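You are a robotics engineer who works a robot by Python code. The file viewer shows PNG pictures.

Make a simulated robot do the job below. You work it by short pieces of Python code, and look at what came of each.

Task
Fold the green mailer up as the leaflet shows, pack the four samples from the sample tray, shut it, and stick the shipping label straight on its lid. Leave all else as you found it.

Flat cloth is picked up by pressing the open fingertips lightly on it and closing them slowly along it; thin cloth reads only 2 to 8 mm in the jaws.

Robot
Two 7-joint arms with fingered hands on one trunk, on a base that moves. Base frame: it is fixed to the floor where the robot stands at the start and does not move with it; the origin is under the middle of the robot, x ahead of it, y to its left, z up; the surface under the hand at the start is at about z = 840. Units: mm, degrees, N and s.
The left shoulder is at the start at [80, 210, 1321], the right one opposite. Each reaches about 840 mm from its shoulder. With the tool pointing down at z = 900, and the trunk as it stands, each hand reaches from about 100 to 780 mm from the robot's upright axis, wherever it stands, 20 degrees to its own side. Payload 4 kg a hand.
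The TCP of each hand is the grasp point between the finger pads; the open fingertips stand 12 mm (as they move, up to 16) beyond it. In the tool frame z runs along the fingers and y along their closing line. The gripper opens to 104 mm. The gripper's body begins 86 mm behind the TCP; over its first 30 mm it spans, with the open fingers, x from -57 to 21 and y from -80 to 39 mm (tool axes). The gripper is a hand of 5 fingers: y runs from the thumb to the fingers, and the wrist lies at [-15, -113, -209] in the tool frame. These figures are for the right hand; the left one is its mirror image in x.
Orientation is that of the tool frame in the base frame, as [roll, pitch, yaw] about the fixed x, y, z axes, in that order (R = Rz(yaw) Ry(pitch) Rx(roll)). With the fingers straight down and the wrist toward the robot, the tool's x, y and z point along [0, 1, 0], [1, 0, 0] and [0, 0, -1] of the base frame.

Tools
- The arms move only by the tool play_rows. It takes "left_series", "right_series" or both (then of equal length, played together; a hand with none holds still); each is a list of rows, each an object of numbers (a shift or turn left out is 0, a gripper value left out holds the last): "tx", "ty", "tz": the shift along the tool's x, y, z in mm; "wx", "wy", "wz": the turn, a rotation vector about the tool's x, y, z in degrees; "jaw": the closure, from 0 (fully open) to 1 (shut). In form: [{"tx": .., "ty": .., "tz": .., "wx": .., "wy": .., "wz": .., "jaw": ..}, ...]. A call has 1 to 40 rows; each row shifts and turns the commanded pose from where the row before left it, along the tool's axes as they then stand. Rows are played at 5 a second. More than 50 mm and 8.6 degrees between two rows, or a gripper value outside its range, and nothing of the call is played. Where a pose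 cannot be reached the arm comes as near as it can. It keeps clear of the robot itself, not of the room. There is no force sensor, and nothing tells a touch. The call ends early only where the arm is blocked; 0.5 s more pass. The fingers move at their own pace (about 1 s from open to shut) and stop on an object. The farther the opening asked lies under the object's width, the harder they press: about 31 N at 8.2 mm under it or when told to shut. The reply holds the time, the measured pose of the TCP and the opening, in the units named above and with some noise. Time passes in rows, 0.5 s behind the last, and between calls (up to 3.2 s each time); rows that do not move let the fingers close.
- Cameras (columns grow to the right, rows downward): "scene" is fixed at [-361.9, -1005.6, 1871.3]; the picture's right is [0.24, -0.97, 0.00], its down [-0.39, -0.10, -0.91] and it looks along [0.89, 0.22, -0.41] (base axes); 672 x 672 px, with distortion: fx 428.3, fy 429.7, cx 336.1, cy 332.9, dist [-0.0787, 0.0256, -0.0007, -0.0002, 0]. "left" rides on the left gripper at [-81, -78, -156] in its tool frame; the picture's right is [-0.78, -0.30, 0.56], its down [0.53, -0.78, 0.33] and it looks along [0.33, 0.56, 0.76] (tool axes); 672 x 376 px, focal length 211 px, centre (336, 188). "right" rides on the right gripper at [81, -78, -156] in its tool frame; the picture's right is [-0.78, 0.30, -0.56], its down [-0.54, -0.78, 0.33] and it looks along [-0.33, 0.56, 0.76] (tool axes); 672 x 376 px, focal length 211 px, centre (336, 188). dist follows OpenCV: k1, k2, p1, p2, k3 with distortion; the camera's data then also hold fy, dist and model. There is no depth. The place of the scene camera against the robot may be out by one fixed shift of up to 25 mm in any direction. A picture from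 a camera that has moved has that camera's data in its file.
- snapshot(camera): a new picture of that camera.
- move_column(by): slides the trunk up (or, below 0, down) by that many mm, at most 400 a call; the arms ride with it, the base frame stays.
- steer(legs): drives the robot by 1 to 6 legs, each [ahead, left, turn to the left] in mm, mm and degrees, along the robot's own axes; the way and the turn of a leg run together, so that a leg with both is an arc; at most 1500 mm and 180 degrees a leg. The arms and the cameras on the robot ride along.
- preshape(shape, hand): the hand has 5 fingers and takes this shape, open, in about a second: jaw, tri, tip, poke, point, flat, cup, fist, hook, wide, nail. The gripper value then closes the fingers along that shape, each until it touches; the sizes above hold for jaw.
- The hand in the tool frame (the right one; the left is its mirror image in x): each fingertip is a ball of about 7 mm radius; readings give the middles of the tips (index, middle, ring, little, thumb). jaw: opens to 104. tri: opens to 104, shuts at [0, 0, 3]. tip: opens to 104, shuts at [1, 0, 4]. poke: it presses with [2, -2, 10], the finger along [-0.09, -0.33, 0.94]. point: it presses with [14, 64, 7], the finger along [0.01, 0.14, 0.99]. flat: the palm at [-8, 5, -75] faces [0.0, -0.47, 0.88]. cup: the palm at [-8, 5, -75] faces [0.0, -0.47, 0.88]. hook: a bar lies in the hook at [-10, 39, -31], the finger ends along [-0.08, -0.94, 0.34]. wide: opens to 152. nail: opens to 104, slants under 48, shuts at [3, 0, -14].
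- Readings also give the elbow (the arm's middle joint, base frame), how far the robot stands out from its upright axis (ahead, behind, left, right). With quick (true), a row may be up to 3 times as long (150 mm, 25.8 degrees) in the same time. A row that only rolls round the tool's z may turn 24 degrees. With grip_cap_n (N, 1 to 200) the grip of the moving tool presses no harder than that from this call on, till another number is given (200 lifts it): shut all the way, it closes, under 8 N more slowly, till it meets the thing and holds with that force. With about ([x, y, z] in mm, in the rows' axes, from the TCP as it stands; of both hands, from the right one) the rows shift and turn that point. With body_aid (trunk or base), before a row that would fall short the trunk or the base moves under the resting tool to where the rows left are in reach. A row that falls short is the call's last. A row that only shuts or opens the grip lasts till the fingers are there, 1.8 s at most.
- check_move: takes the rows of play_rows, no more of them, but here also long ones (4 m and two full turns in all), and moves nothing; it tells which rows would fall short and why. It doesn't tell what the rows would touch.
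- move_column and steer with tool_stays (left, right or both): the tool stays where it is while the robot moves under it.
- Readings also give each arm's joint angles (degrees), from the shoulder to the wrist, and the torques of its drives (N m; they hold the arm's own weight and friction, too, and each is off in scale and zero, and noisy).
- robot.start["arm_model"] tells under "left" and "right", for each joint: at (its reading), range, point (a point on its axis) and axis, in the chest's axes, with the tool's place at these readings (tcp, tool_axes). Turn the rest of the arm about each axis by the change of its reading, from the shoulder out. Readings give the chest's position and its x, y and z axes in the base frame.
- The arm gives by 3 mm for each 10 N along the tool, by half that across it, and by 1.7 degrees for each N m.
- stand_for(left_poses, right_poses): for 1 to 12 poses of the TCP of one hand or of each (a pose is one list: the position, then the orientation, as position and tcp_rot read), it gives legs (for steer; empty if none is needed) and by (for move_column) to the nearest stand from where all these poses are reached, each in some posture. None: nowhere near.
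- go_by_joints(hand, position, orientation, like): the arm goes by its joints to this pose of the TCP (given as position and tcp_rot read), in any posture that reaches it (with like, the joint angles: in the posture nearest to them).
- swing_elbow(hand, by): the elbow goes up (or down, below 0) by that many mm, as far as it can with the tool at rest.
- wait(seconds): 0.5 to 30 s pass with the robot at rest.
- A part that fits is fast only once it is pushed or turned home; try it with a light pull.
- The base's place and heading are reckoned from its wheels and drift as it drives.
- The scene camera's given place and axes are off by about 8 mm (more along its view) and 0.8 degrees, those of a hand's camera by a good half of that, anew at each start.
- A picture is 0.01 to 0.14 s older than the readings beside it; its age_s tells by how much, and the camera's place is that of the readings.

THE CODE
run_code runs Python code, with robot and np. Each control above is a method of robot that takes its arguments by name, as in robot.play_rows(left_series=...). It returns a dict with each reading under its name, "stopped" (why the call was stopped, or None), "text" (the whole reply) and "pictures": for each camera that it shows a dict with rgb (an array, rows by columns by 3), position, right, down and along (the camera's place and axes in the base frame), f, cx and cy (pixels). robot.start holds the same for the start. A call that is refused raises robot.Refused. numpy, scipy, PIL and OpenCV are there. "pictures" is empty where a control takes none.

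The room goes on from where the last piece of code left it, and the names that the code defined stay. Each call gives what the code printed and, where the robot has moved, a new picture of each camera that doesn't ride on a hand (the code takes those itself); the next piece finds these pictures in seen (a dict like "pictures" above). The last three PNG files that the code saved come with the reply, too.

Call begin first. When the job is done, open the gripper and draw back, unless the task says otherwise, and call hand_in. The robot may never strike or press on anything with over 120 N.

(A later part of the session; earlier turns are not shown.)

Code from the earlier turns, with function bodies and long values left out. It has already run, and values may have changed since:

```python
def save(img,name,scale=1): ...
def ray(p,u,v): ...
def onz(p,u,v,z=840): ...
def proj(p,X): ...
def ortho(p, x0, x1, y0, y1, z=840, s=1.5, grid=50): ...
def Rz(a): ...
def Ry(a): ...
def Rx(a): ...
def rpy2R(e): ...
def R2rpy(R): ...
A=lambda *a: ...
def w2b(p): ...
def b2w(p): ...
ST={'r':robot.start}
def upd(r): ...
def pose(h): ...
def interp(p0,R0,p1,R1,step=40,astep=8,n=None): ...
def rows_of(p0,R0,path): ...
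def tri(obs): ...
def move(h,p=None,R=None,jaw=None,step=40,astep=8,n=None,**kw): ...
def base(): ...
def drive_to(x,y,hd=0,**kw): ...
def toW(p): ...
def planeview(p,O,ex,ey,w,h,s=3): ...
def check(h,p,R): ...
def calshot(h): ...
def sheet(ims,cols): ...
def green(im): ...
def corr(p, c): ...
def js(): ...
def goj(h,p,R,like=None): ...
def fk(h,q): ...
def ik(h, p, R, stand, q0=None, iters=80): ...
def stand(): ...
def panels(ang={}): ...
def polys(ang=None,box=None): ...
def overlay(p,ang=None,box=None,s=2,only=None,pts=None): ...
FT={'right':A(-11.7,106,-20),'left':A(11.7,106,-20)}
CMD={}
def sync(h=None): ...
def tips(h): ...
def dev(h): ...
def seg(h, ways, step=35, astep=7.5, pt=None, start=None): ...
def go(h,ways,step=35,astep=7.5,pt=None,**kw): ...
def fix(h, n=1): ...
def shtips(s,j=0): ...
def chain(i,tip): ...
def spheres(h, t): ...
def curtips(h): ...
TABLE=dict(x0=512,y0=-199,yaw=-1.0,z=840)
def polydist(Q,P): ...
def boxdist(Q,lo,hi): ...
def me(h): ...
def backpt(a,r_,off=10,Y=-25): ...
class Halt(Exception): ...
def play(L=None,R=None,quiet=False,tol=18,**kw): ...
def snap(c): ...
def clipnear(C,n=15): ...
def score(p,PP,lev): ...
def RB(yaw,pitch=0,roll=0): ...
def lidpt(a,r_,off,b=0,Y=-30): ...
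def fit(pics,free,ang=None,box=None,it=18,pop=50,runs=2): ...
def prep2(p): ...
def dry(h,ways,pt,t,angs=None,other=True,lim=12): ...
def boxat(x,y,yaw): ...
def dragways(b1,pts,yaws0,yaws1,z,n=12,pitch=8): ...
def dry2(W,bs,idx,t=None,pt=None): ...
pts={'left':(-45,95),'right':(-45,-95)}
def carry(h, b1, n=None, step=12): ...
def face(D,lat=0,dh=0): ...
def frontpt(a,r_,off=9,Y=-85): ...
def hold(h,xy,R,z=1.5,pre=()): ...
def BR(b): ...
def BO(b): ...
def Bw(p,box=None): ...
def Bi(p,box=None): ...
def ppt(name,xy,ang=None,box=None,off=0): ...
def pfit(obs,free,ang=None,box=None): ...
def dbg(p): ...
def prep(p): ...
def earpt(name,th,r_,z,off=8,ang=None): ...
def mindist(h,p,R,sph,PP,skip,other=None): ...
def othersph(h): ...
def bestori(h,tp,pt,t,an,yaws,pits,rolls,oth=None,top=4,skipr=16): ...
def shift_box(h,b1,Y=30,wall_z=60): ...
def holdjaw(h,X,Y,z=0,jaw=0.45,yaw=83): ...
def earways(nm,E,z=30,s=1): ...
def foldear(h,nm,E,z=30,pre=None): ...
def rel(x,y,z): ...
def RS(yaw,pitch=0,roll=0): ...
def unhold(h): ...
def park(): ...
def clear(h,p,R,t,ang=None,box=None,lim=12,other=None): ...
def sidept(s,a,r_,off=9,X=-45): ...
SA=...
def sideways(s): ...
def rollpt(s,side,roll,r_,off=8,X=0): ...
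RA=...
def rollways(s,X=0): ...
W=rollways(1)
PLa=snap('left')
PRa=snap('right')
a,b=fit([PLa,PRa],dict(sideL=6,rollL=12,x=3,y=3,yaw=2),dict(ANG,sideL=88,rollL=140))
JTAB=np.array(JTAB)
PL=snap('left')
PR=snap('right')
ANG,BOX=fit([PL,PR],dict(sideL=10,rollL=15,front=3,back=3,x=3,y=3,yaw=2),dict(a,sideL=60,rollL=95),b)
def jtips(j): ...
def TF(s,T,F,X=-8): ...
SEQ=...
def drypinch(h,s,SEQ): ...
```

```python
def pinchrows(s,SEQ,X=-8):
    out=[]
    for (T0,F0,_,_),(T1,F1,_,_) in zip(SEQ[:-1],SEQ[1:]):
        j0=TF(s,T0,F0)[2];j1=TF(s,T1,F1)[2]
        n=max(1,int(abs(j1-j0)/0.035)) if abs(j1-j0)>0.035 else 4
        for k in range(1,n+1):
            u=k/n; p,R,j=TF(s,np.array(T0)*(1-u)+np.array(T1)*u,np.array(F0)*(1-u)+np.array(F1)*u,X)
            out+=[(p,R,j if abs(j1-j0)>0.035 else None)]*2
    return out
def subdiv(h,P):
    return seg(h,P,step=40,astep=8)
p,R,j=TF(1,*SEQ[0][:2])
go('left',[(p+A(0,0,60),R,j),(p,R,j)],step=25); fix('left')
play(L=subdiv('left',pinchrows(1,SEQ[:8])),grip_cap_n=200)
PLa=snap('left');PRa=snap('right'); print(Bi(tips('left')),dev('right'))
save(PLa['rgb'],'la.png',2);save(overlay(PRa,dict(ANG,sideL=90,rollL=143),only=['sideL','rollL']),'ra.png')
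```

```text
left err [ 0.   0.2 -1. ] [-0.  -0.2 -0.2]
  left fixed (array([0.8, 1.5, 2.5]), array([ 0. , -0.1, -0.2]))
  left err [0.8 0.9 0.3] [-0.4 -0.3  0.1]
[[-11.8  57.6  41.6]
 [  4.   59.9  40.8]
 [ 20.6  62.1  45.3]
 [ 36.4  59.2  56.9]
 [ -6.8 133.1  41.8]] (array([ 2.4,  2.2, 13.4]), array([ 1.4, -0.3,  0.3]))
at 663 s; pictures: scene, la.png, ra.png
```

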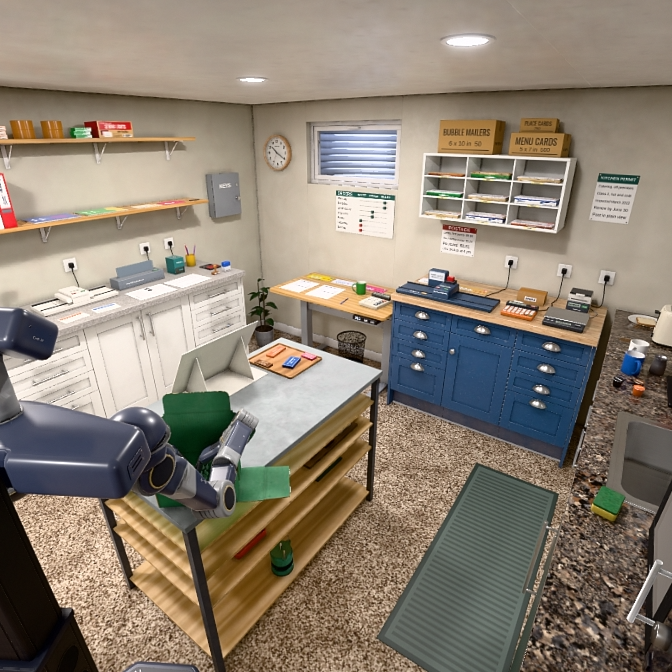

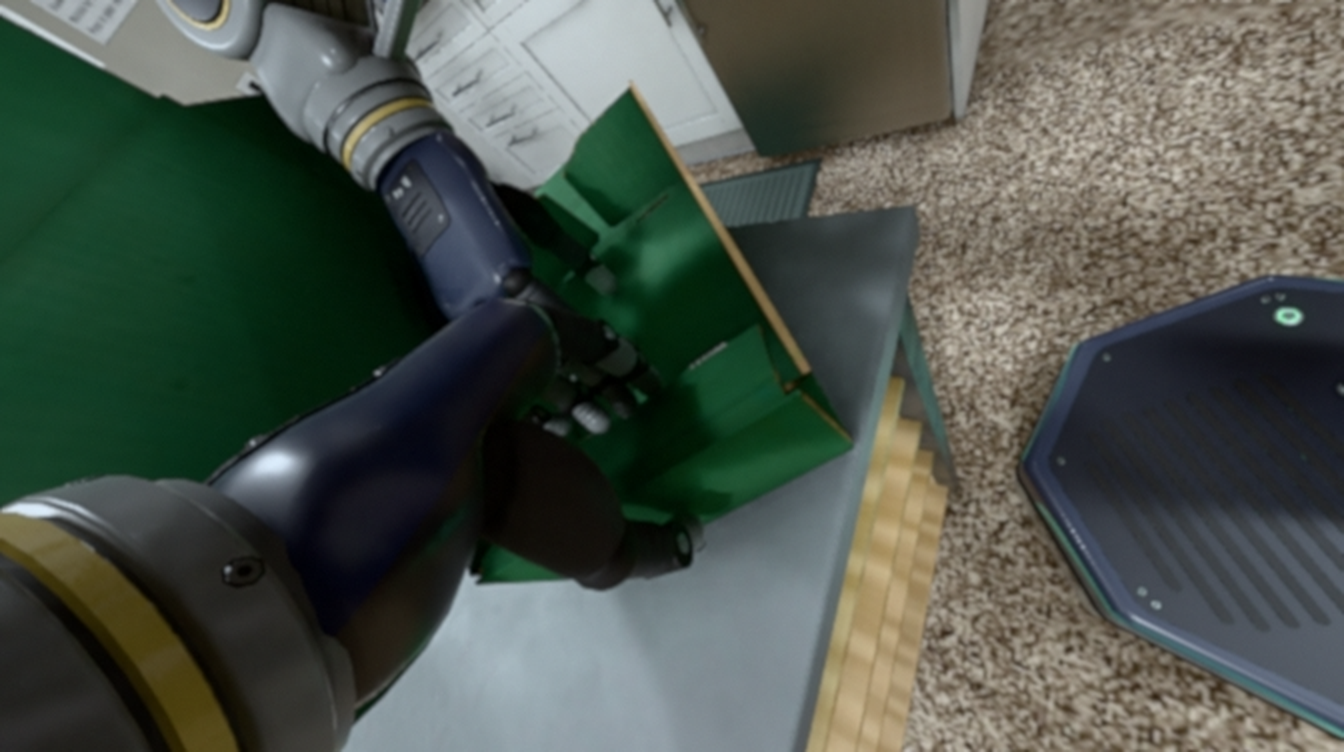

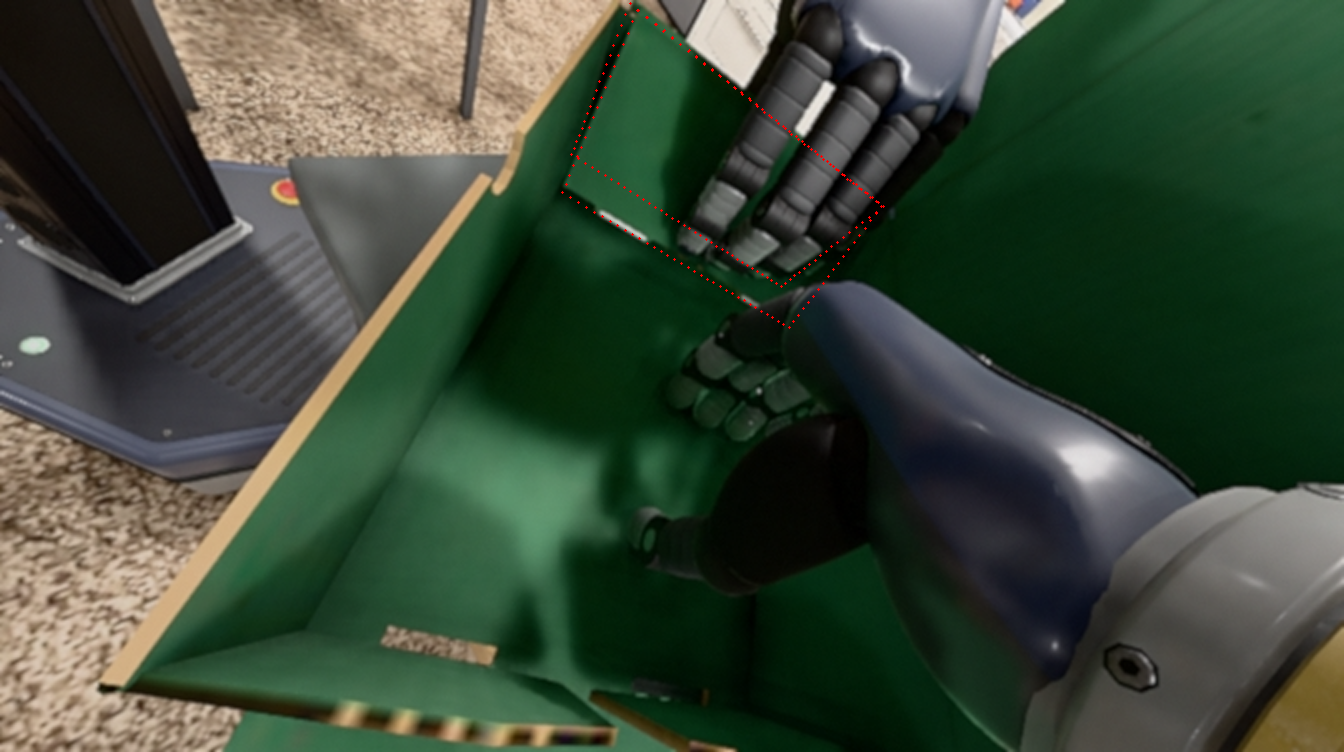

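```python
upd(robot.wait(seconds=1)); print(ST['r']['left_grip_width'],Bi(tips('left'))[[1,4]].ravel())
for k in(8,9):
    play(L=subdiv('left',pinchrows(1,SEQ[k-1:k+1]))); print(ST['r']['left_grip_width'],Bi(tips('left'))[[0,1,2,4]].ravel())
PLa=snap('left');PRa=snap('right')
save(PLa['rgb'],'la.png',2);save(overlay(PRa,dict(ANG,sideL=90,rollL=174),only=['sideL','rollL']),'ra.png')
```

```text
60.5 [  4.2  59.8  40.6  -6.7 132.9  42.2]
  left err [0.4 2.  2.5] [-0.1 -0.1  0.1]
35.4 [-11.1  83.1  33.9   4.7  83.2  33.5  21.5  82.4  36.3  -6.3 128.8  37.1]
  left err [1.1 3.  4.2] [-0.2 -0.6  0.2]
24.7 [ -9.8  95.5  31.9   6.6  95.3  30.6  21.8  95.6  34.6  -6.3 128.6  34.9]
at 671 s; pictures: scene, la.png, ra.png
```

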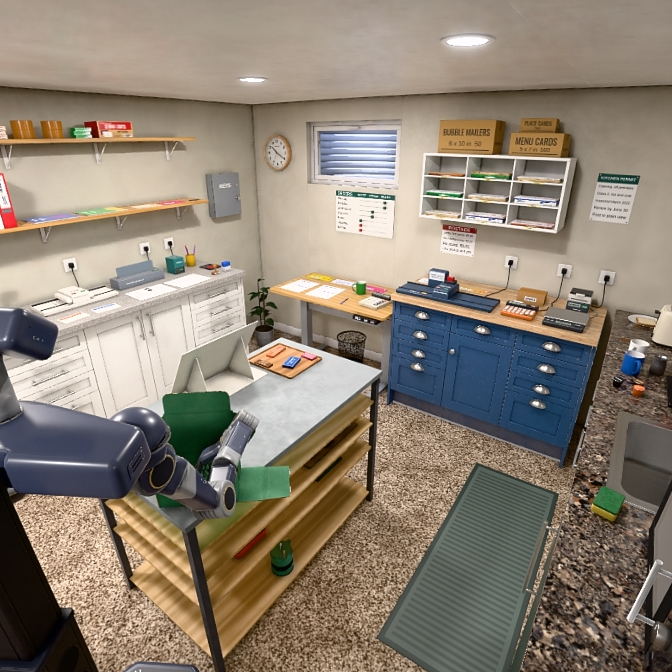

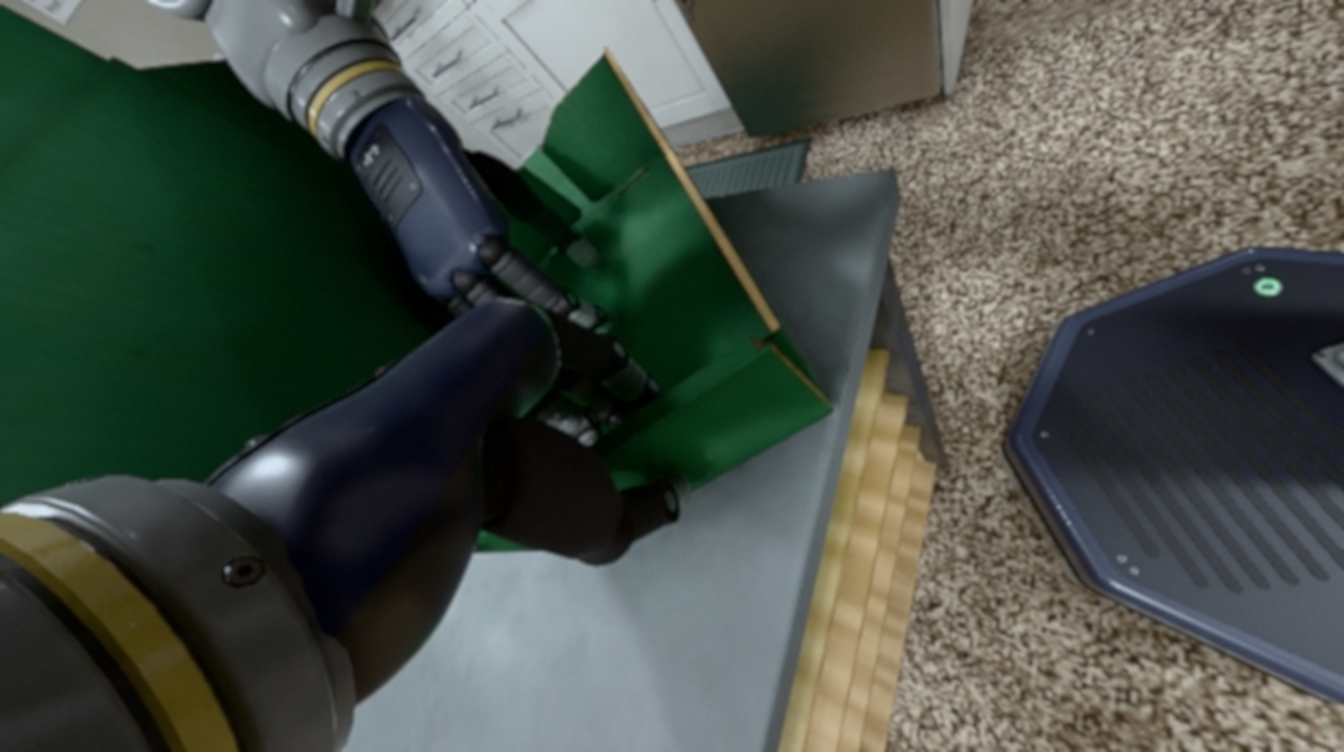

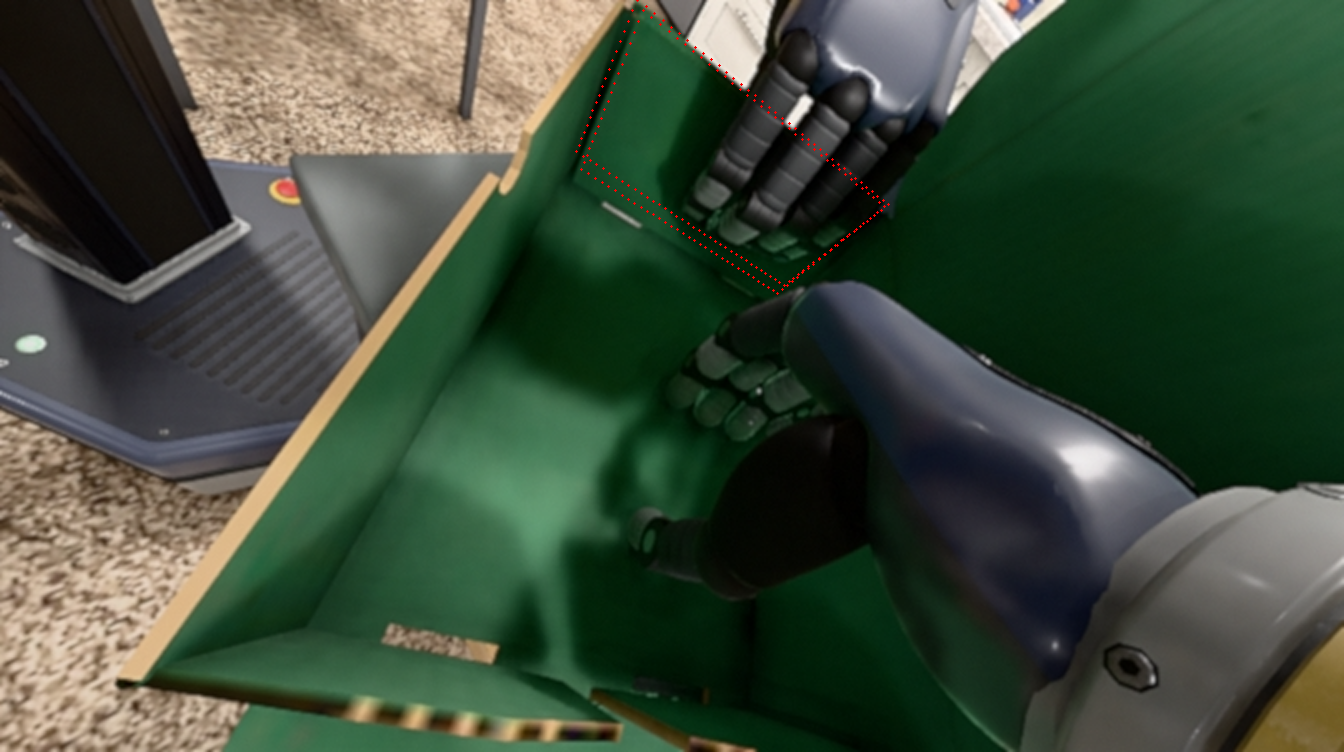

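```python
R=RB(-90,4); p=Bw([-8,114,32])-R@A(0,0,3.5)
play(L=subdiv('left',[(p,R,0.93),(p,R,0.93),(p,R,1.0)])); upd(robot.wait(seconds=1))
print(ST['r']['left_grip_width'],Bi(tips('left')),dev('left'))
PLa=snap('left');PRa=snap('right')
save(PLa['rgb'],'la.png',2);save(overlay(PRa,dict(ANG,sideL=90,rollL=180),only=['rollL']),'ra.png')
```

```text
left err [-0.2  5.4  1.4] [-0.1  0.  -0.1]
13.0 [[-11.1 106.7  33.3]
 [  5.  105.3  31.3]
 [ 20.9 104.9  35.6]
 [ 37.2 100.9  46. ]
 [ -6.3 124.4  35. ]] (array([-1.5,  4.4,  0. ]), array([ 0. ,  0.1, -0.1]))
at 673 s; pictures: scene, la.png, ra.png
```

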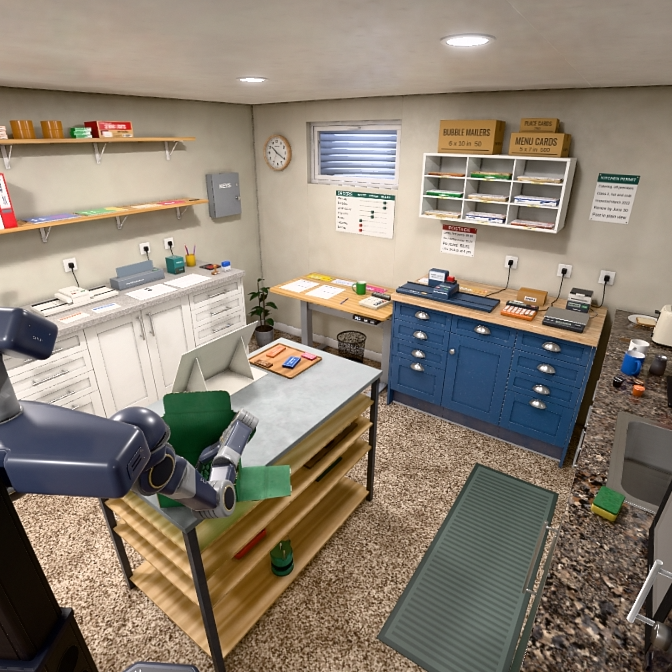

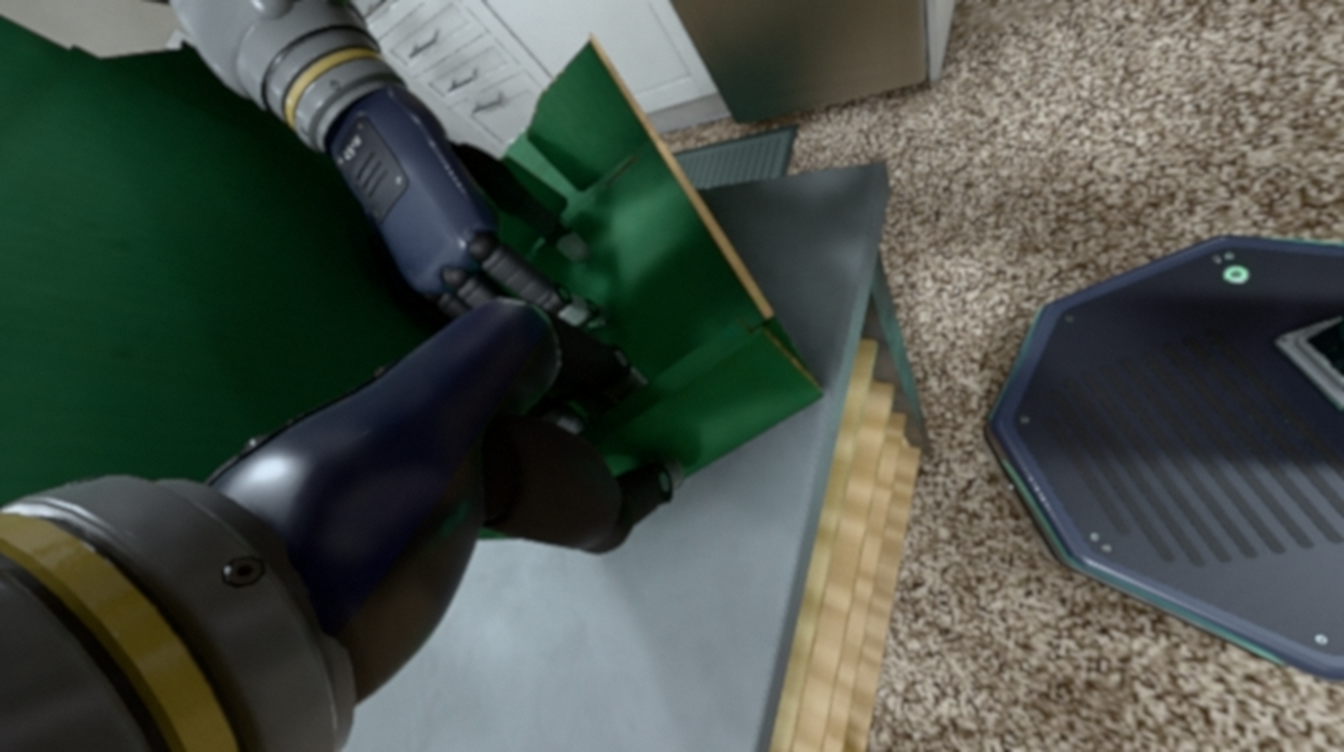

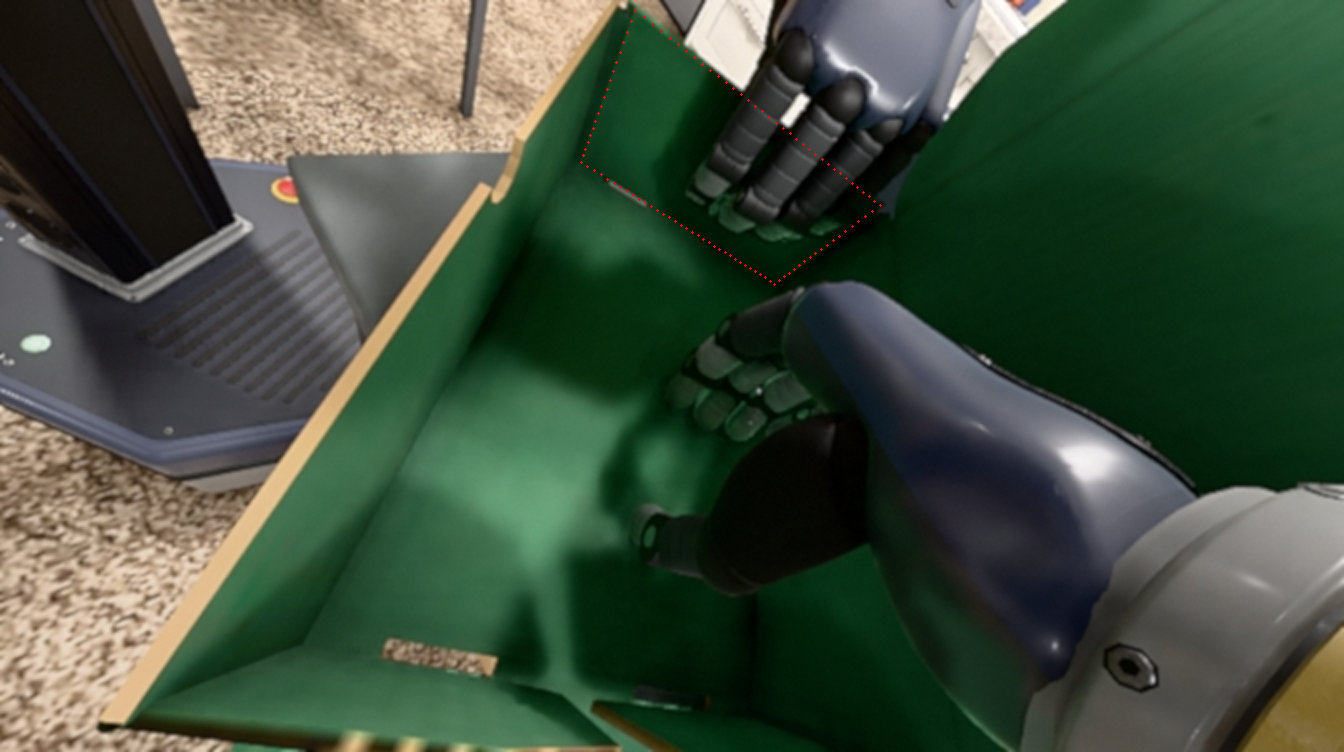

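```python
play(L=[(*CMD['left'],0.9),(*CMD['left'],0.8),(*CMD['left'],0.65)]); upd(robot.wait(seconds=1))
PRa=snap('right')
save(overlay(PRa,dict(ANG,sideL=90,rollL=180),only=['rollL']),'ra.png')
im=PRa['rgb'][40:170,260:460].astype(np.float32); save((255*(im/255)**0.6).astype(np.uint8),'z.png',5)
```

```text
left err [0.8 1.  1. ] [-0.1 -0.1 -0.2]
at 676 s; pictures: scene, ra.png, z.png
```

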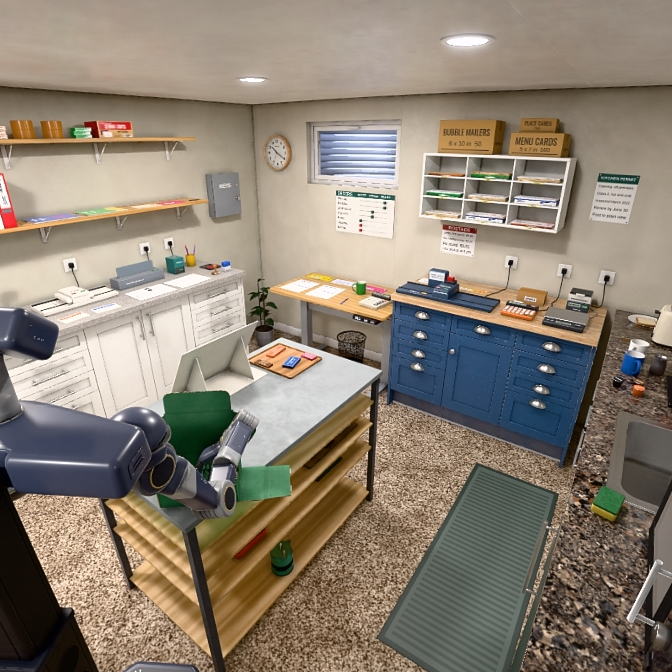

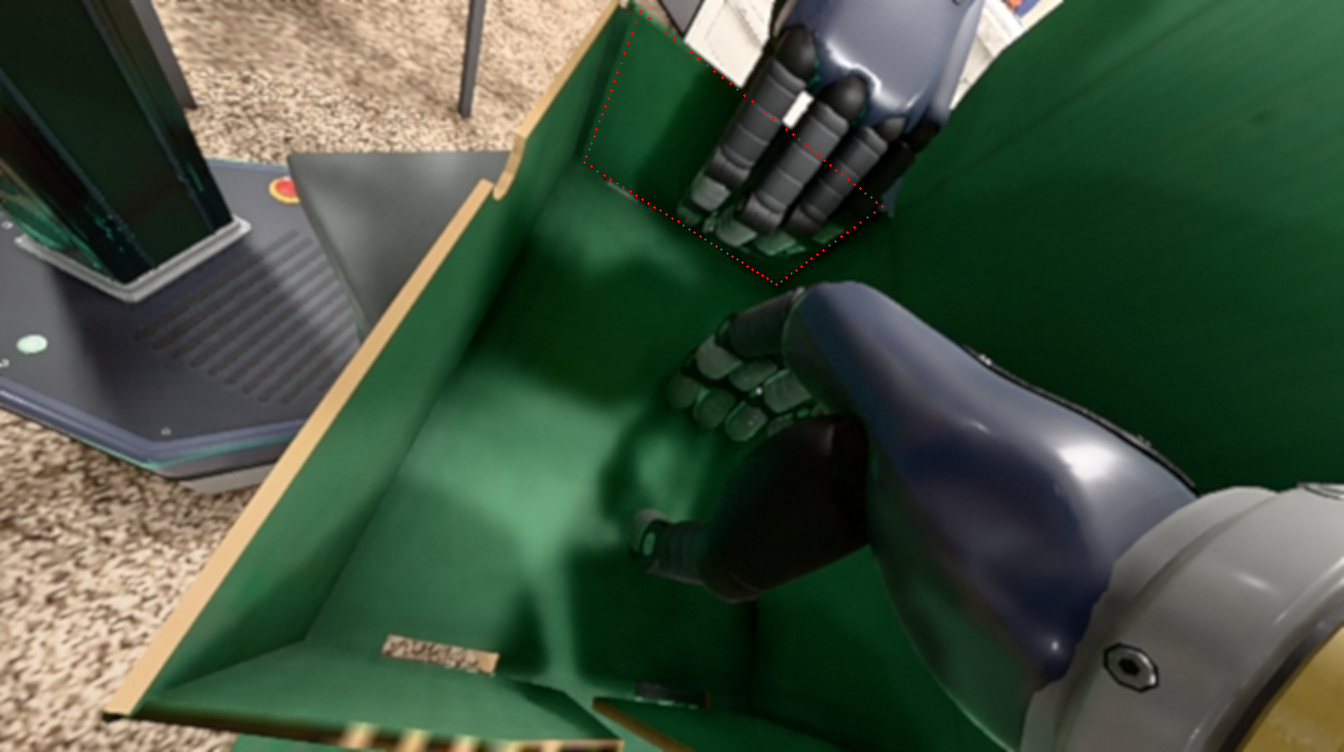

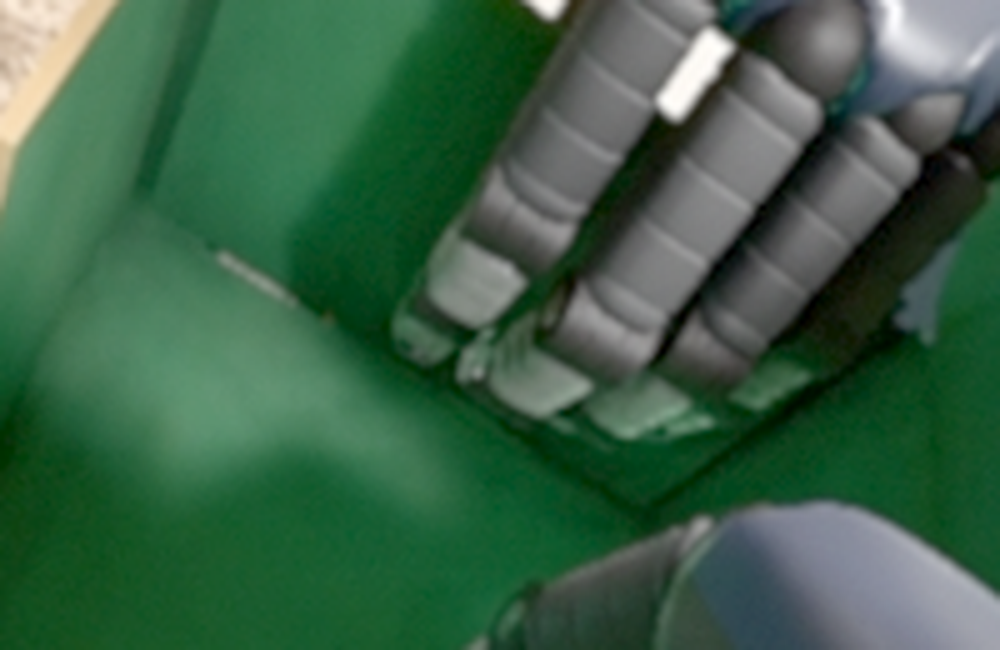

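```python
import inspect
ANG.update(sideL=90,rollL=180)
print(Bi(CMD['left'][0]),Bi(CMD['right'][0]))
p=Bi(CMD['left'][0])
go('left',[(Bw([p[0],p[1],60]),None,0.6),(Bw([p[0],p[1],135]),None,0.6)],step=10)
pl=snap('left');pr=snap('right')
save(np.vstack([overlay(pl),overlay(pr)]),'a.png',1)
```

```text
[ -8.  113.8  35.5] [ 12.4 -33.8   0. ]
  left err [-0.5  1.   1.3] [-0.1  0.  -0.2]
at 679 s; pictures: scene, a.png
```

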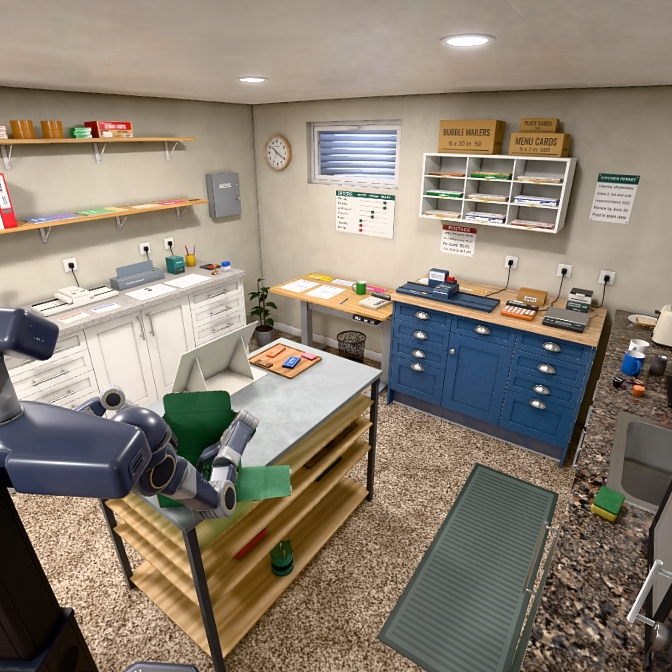

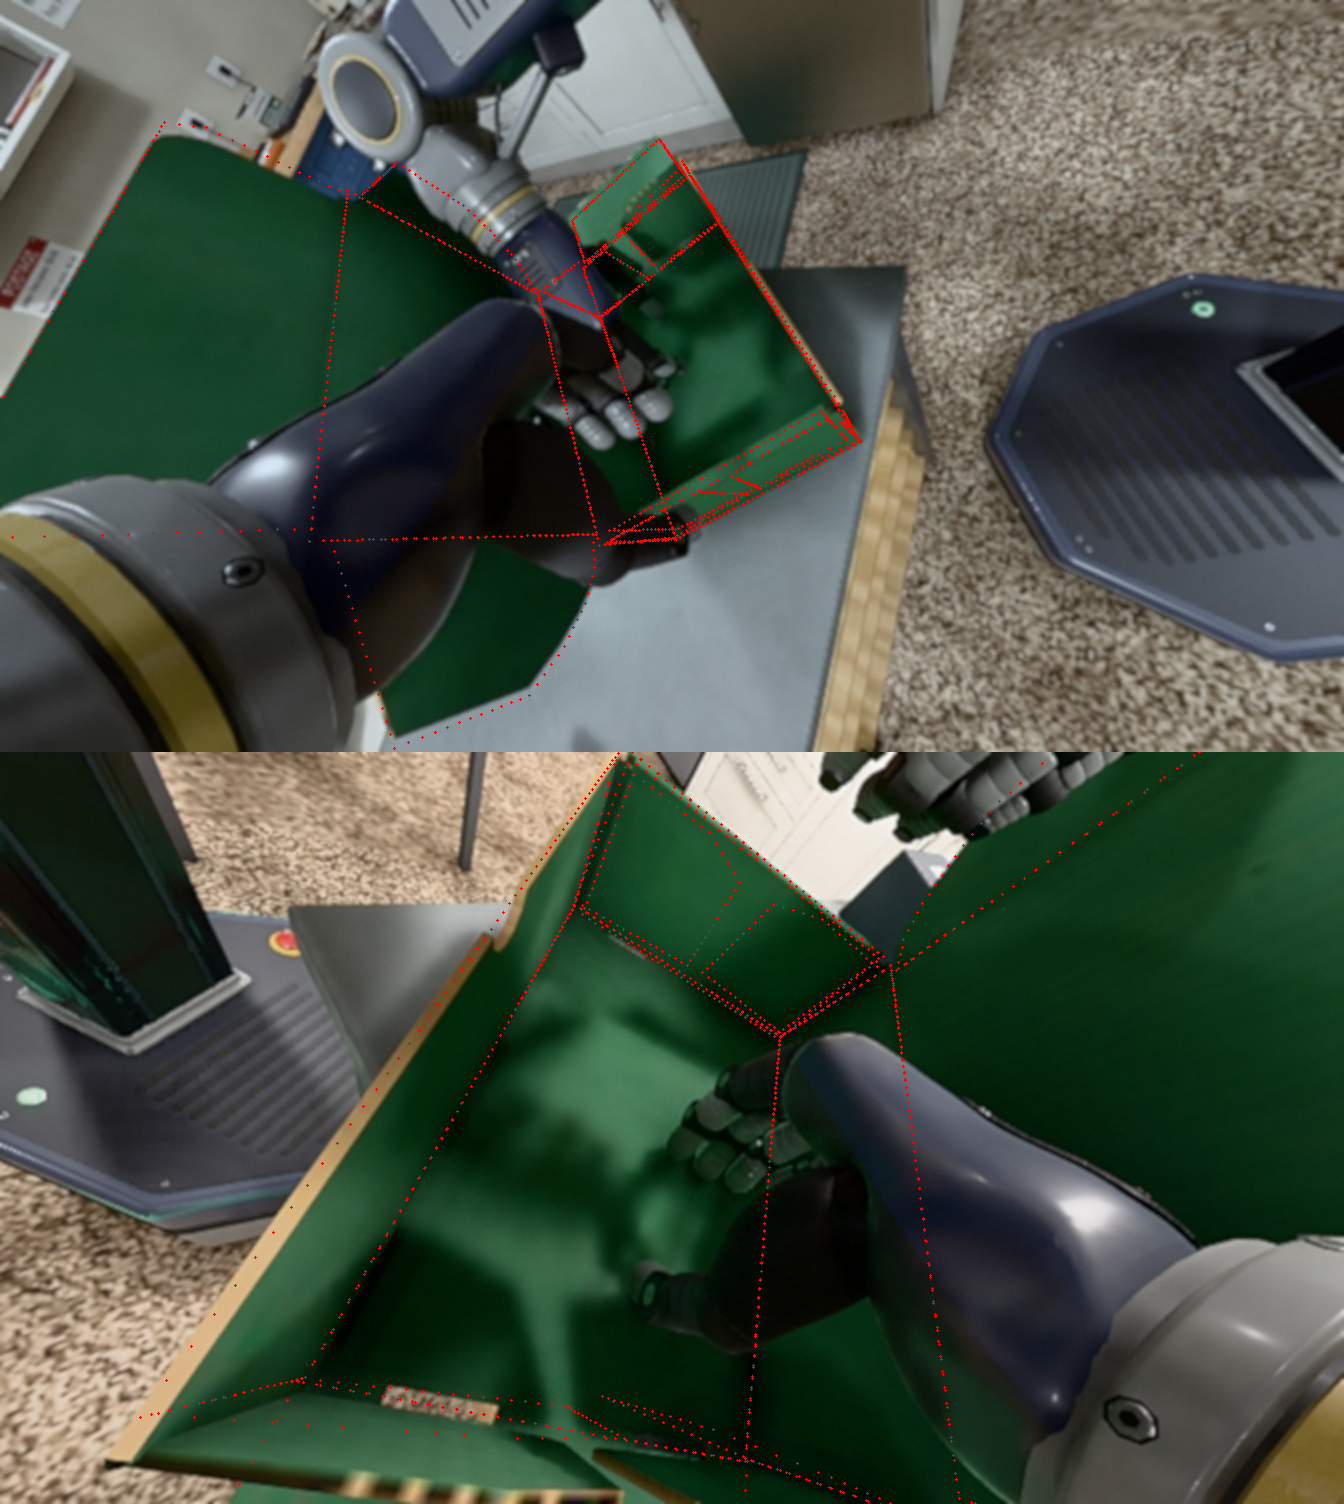

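```python
go('left',[(Bw([-60,190,190]),RB(-70,0),0.6)],step=25)
p=Bi(CMD['right'][0])
go('right',[(Bw([p[0],p[1],28]),None),(Bw([-15,p[1],34]),RB(83)),(Bw([-25,p[1],130]),None),(Bw([-50,-80,190]),RB(65))],step=15)
pl=snap('left');pr=snap('right')
a,b=fit([pl,pr],dict(x=4,y=4,yaw=2,back=6,lid=6,front=3,earFR=5,earBR=5))
save(np.vstack([overlay(pl,a,b),overlay(pr,a,b)]),'a.png',1)
```

```text
left err [1.3 2.1 0.2] [-0.3 -0.4  0.4]
  right err [0.9 1.8 0.7] [-0.   0.1  0.1]
fit {'x': 648.2, 'y': -103.7, 'yaw': 42.1, 'back': 82.9, 'lid': 4.0, 'front': 84.7, 'earFR': 92.4, 'earBR': 96.0} [7626, 7601] spread [0.4 0.7 0.  0.1 0.3 0.9 3.5 1.2]
at 684 s; pictures: scene, a.png
```

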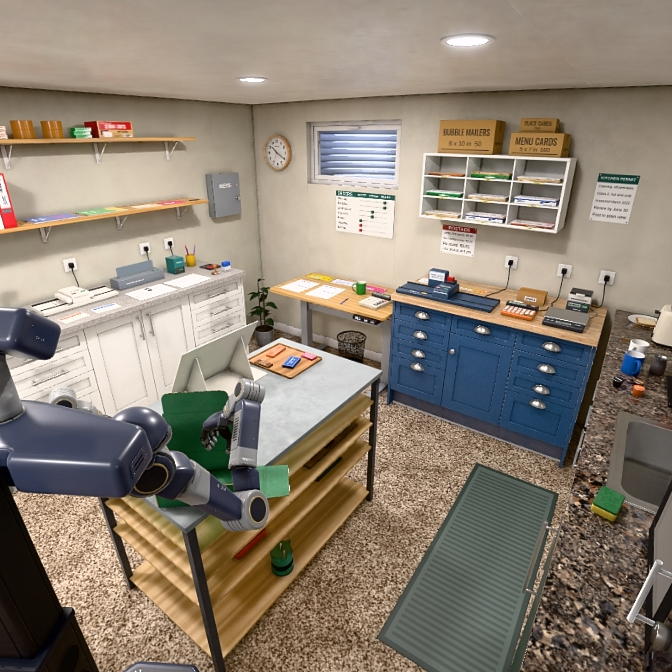

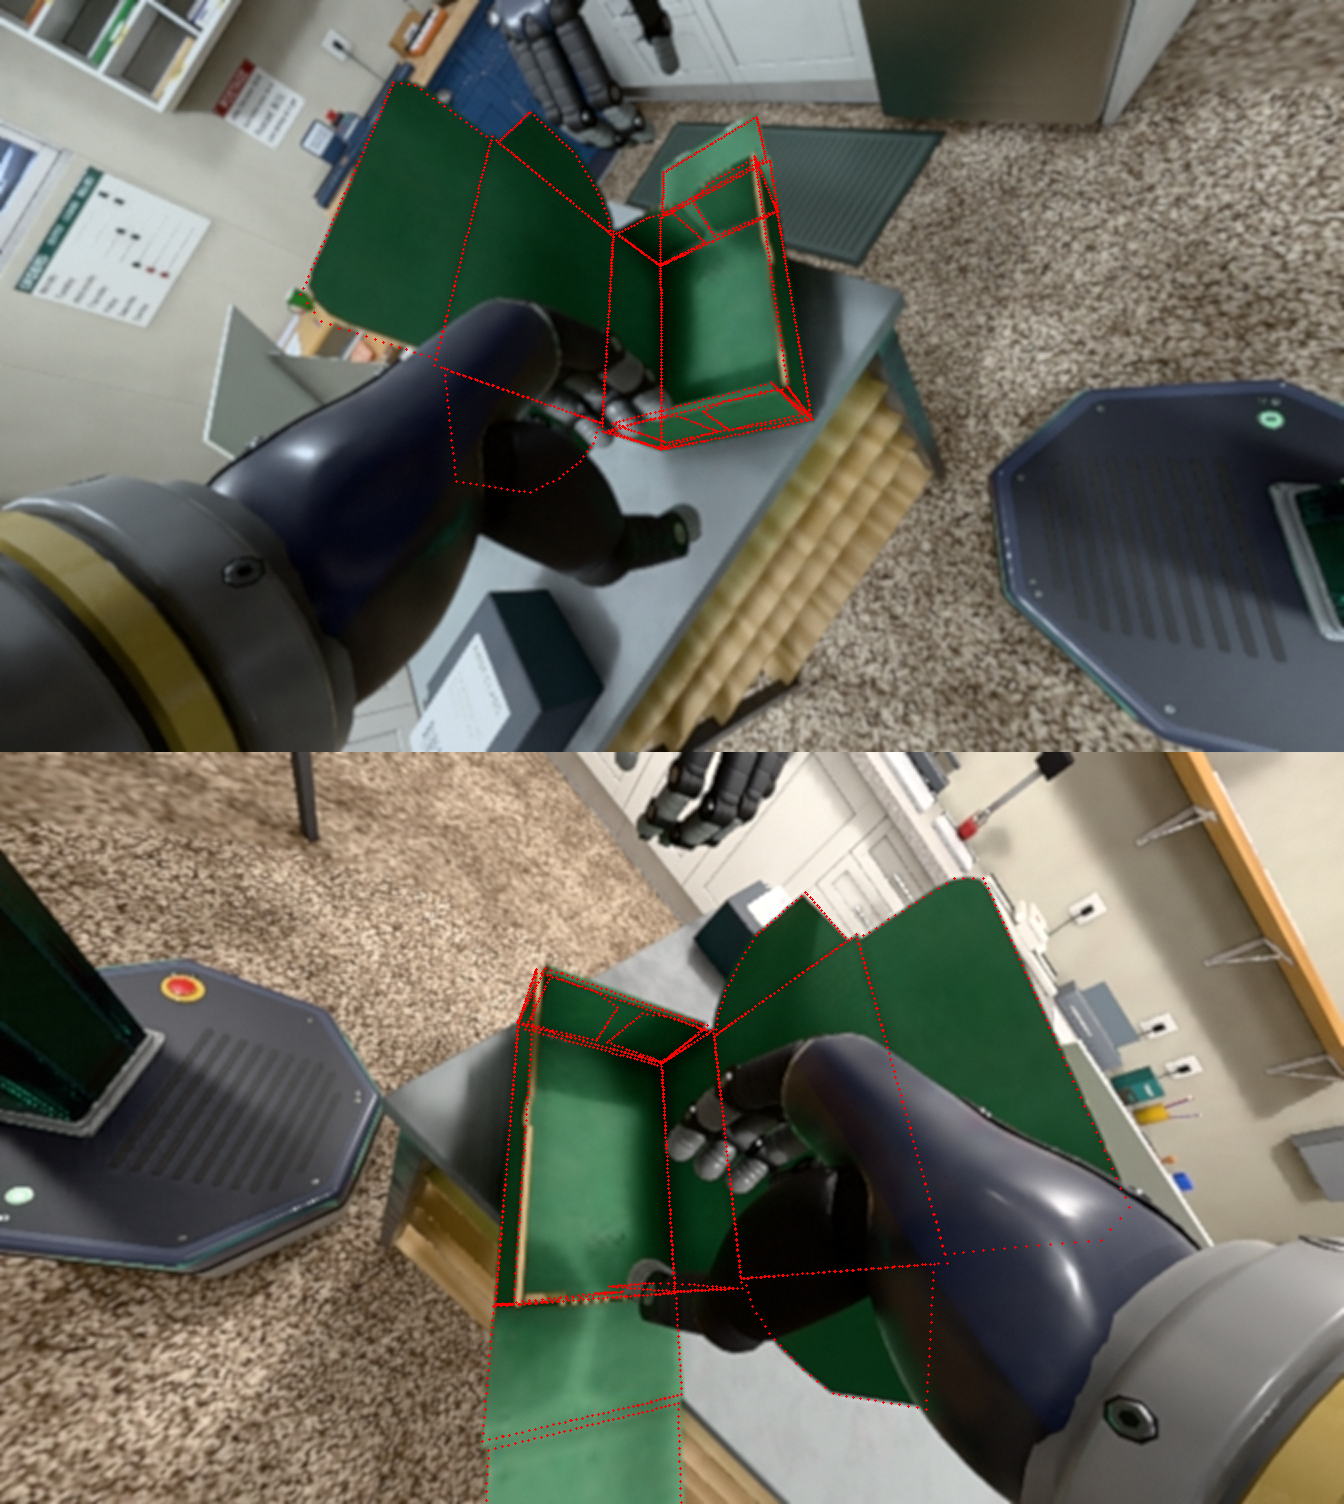

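```python
ANG.update(a);BOX.update(b)
upd(robot.move_column(by=60)); sync(); park(); face(590,0,0); face(470,-210,12); upd(robot.move_column(by=-60)); sync()
print(base(),stand())
play(L=seg('left',[(Bw([-80,110,190]),RB(-60,0),0.45)]),R=seg('right',[(Bw([-90,-200,170]),RB(55,0))]))
pl=snap('left');pr=snap('right')
a,b=fit([pl,pr],dict(x=10,y=10,yaw=3,back=3,lid=3,front=2,earFR=4,earBR=4,sideR=4,rollR=4))
save(np.vstack([overlay(pl,a,b),overlay(pr,a,b)]),'a.png',1)
```

```text
base [ 230.6 -499.2   42.2]
base [ 455.4 -554.1   54.9]
[ 455.3 -554.1   54.9] [ 455.3 -554.1   54.9 1288.1]
  left err [-0.6  0.7  0.5] [ 0.3 -0.2  0. ]
  right err [-1.3  0.7  0.5] [-0.2 -0.  -0.1]
fit {'x': 652.6, 'y': -108.7, 'yaw': 42.4, 'back': 80.9, 'lid': 10.3, 'front': 83.9, 'earFR': 89.7, 'earBR': 93.9, 'sideR': -2.0, 'rollR': 5.5} [8084, 8023] spread [0.6 0.6 0.1 2.  5.7 0.  0.9 5.6 0.8 0.9]
at 696 s; pictures: scene, a.png
```

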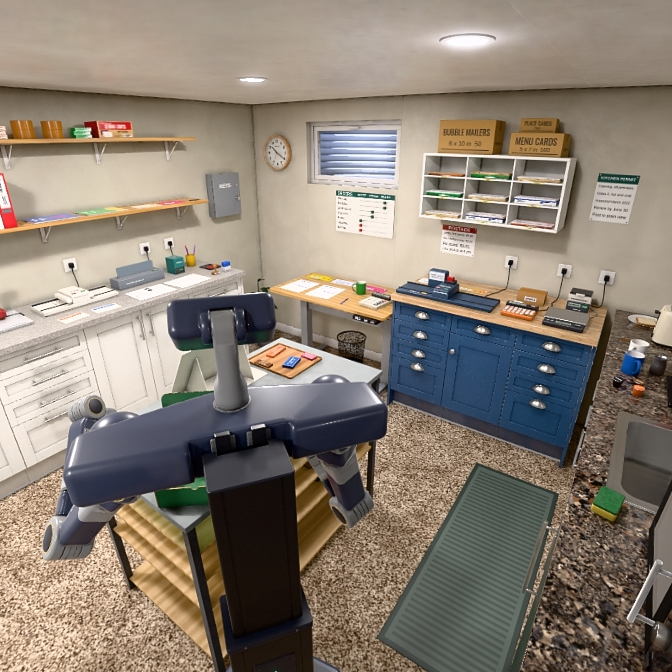

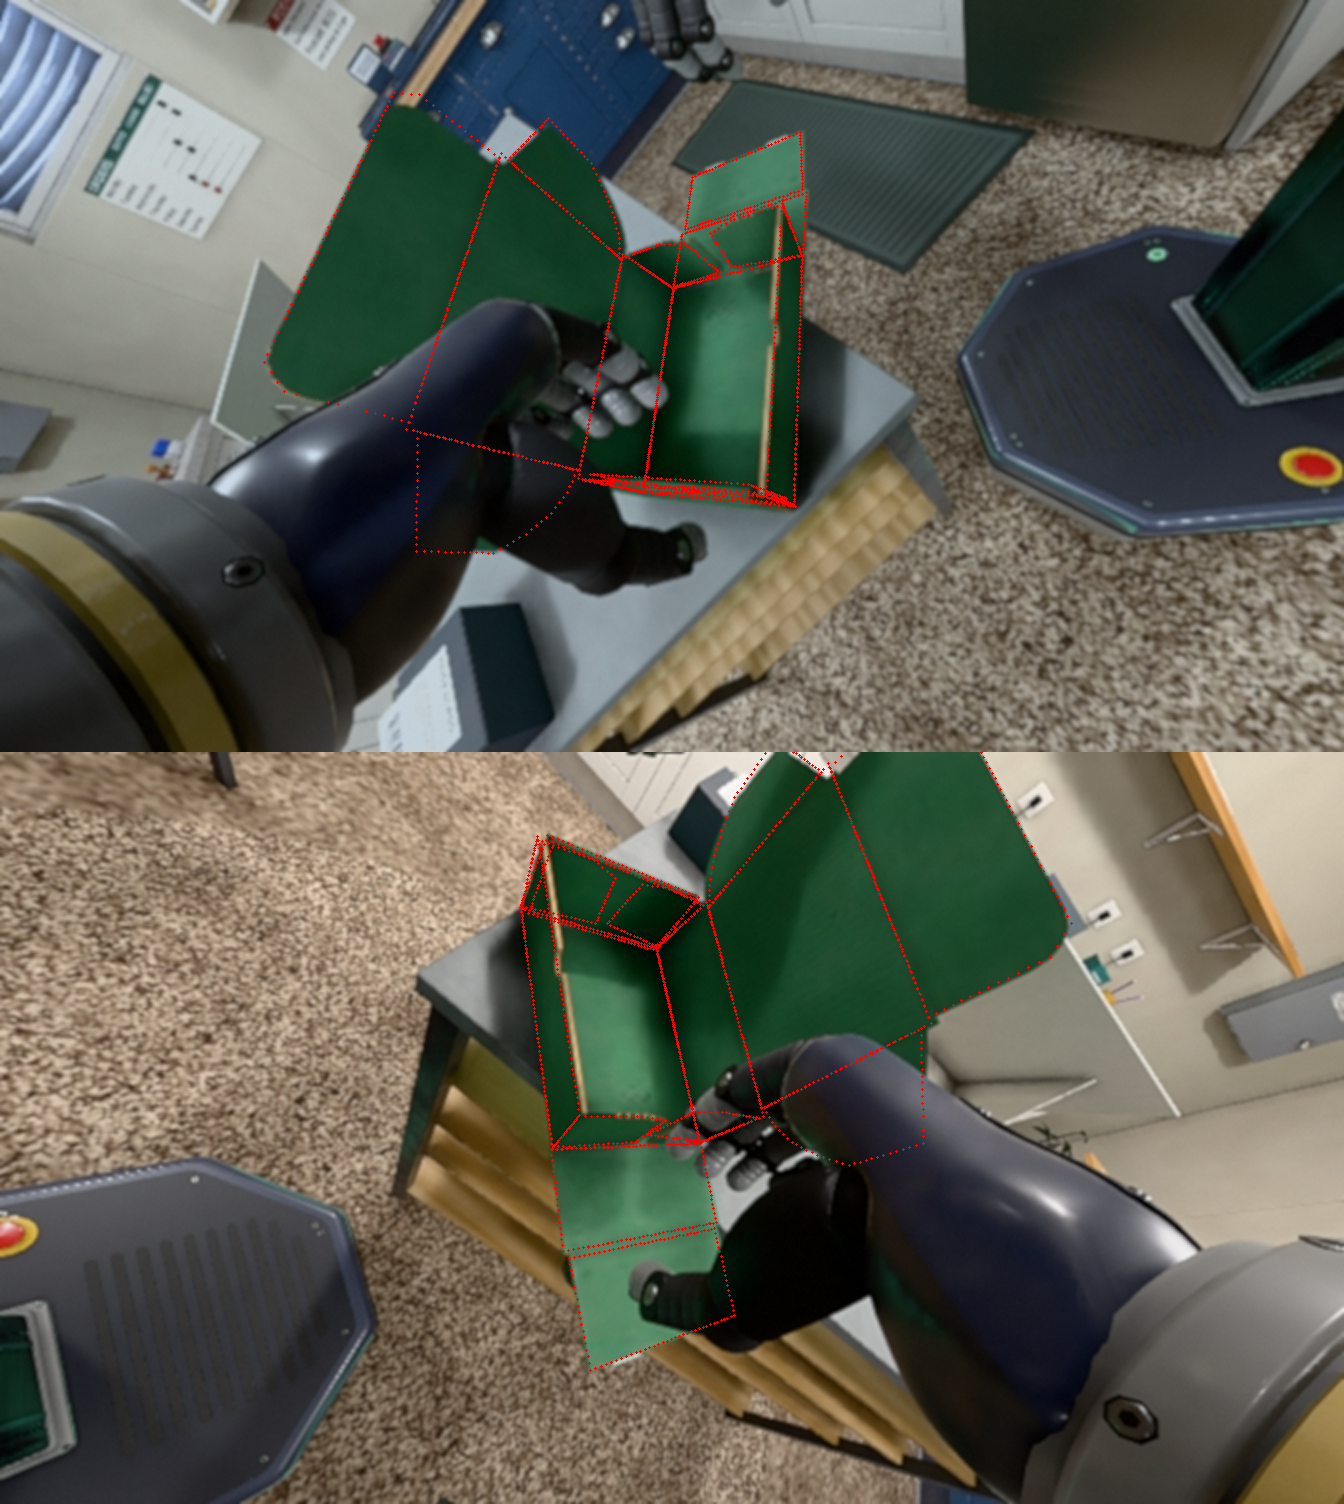

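```python
ANG.update(a);BOX.update(b); ANG.update(back=82.5,lid=6,sideR=0,rollR=0)
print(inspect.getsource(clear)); print(TABLE)
pts=onz(pl,np.array([[917,400],[810,318]])/2-.5,840) if True else None
print(pts)
print(onz(pr,(np.array([[417,975],[540,1095]])-A(0,752))/2-.5,840))
W=sideways(-1); ft=shtips('flat',0)
ap=[(Bw([-125,-215,90]),RB(55,-25)),(Bw([-120,-210,-35]),RB(52,-45))]
dry('right',ap+W,FT,ft,[{},{}]+[{'sideR':x[0]} for x in SA],other=False)
W2=rollways(-1)[:7]
dry('right',W2,FT,ft,[{'sideR':x[0],'rollR':x[1]} for x in RA],other=False)
```

```text
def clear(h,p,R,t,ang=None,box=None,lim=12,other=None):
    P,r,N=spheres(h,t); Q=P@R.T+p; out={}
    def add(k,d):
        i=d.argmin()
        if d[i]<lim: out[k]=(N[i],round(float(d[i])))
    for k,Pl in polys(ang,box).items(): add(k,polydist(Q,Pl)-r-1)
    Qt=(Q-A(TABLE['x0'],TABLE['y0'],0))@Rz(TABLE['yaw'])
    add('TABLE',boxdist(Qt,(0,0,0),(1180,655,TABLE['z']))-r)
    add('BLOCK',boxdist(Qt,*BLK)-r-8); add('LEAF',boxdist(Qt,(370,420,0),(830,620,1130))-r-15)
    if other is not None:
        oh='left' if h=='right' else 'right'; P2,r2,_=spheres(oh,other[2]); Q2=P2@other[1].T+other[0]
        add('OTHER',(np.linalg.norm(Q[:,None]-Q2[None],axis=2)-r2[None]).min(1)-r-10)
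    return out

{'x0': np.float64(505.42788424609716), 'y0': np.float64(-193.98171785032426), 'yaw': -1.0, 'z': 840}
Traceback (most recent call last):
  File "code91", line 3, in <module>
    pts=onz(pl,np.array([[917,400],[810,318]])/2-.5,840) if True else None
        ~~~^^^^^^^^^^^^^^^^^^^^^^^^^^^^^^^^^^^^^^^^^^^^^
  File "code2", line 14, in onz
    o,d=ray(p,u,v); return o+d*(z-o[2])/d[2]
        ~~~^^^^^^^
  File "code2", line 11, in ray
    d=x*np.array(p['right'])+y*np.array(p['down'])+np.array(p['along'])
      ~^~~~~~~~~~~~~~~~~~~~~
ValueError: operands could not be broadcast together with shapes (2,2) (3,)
at 696 s; pictures: none, as the robot has not moved
```

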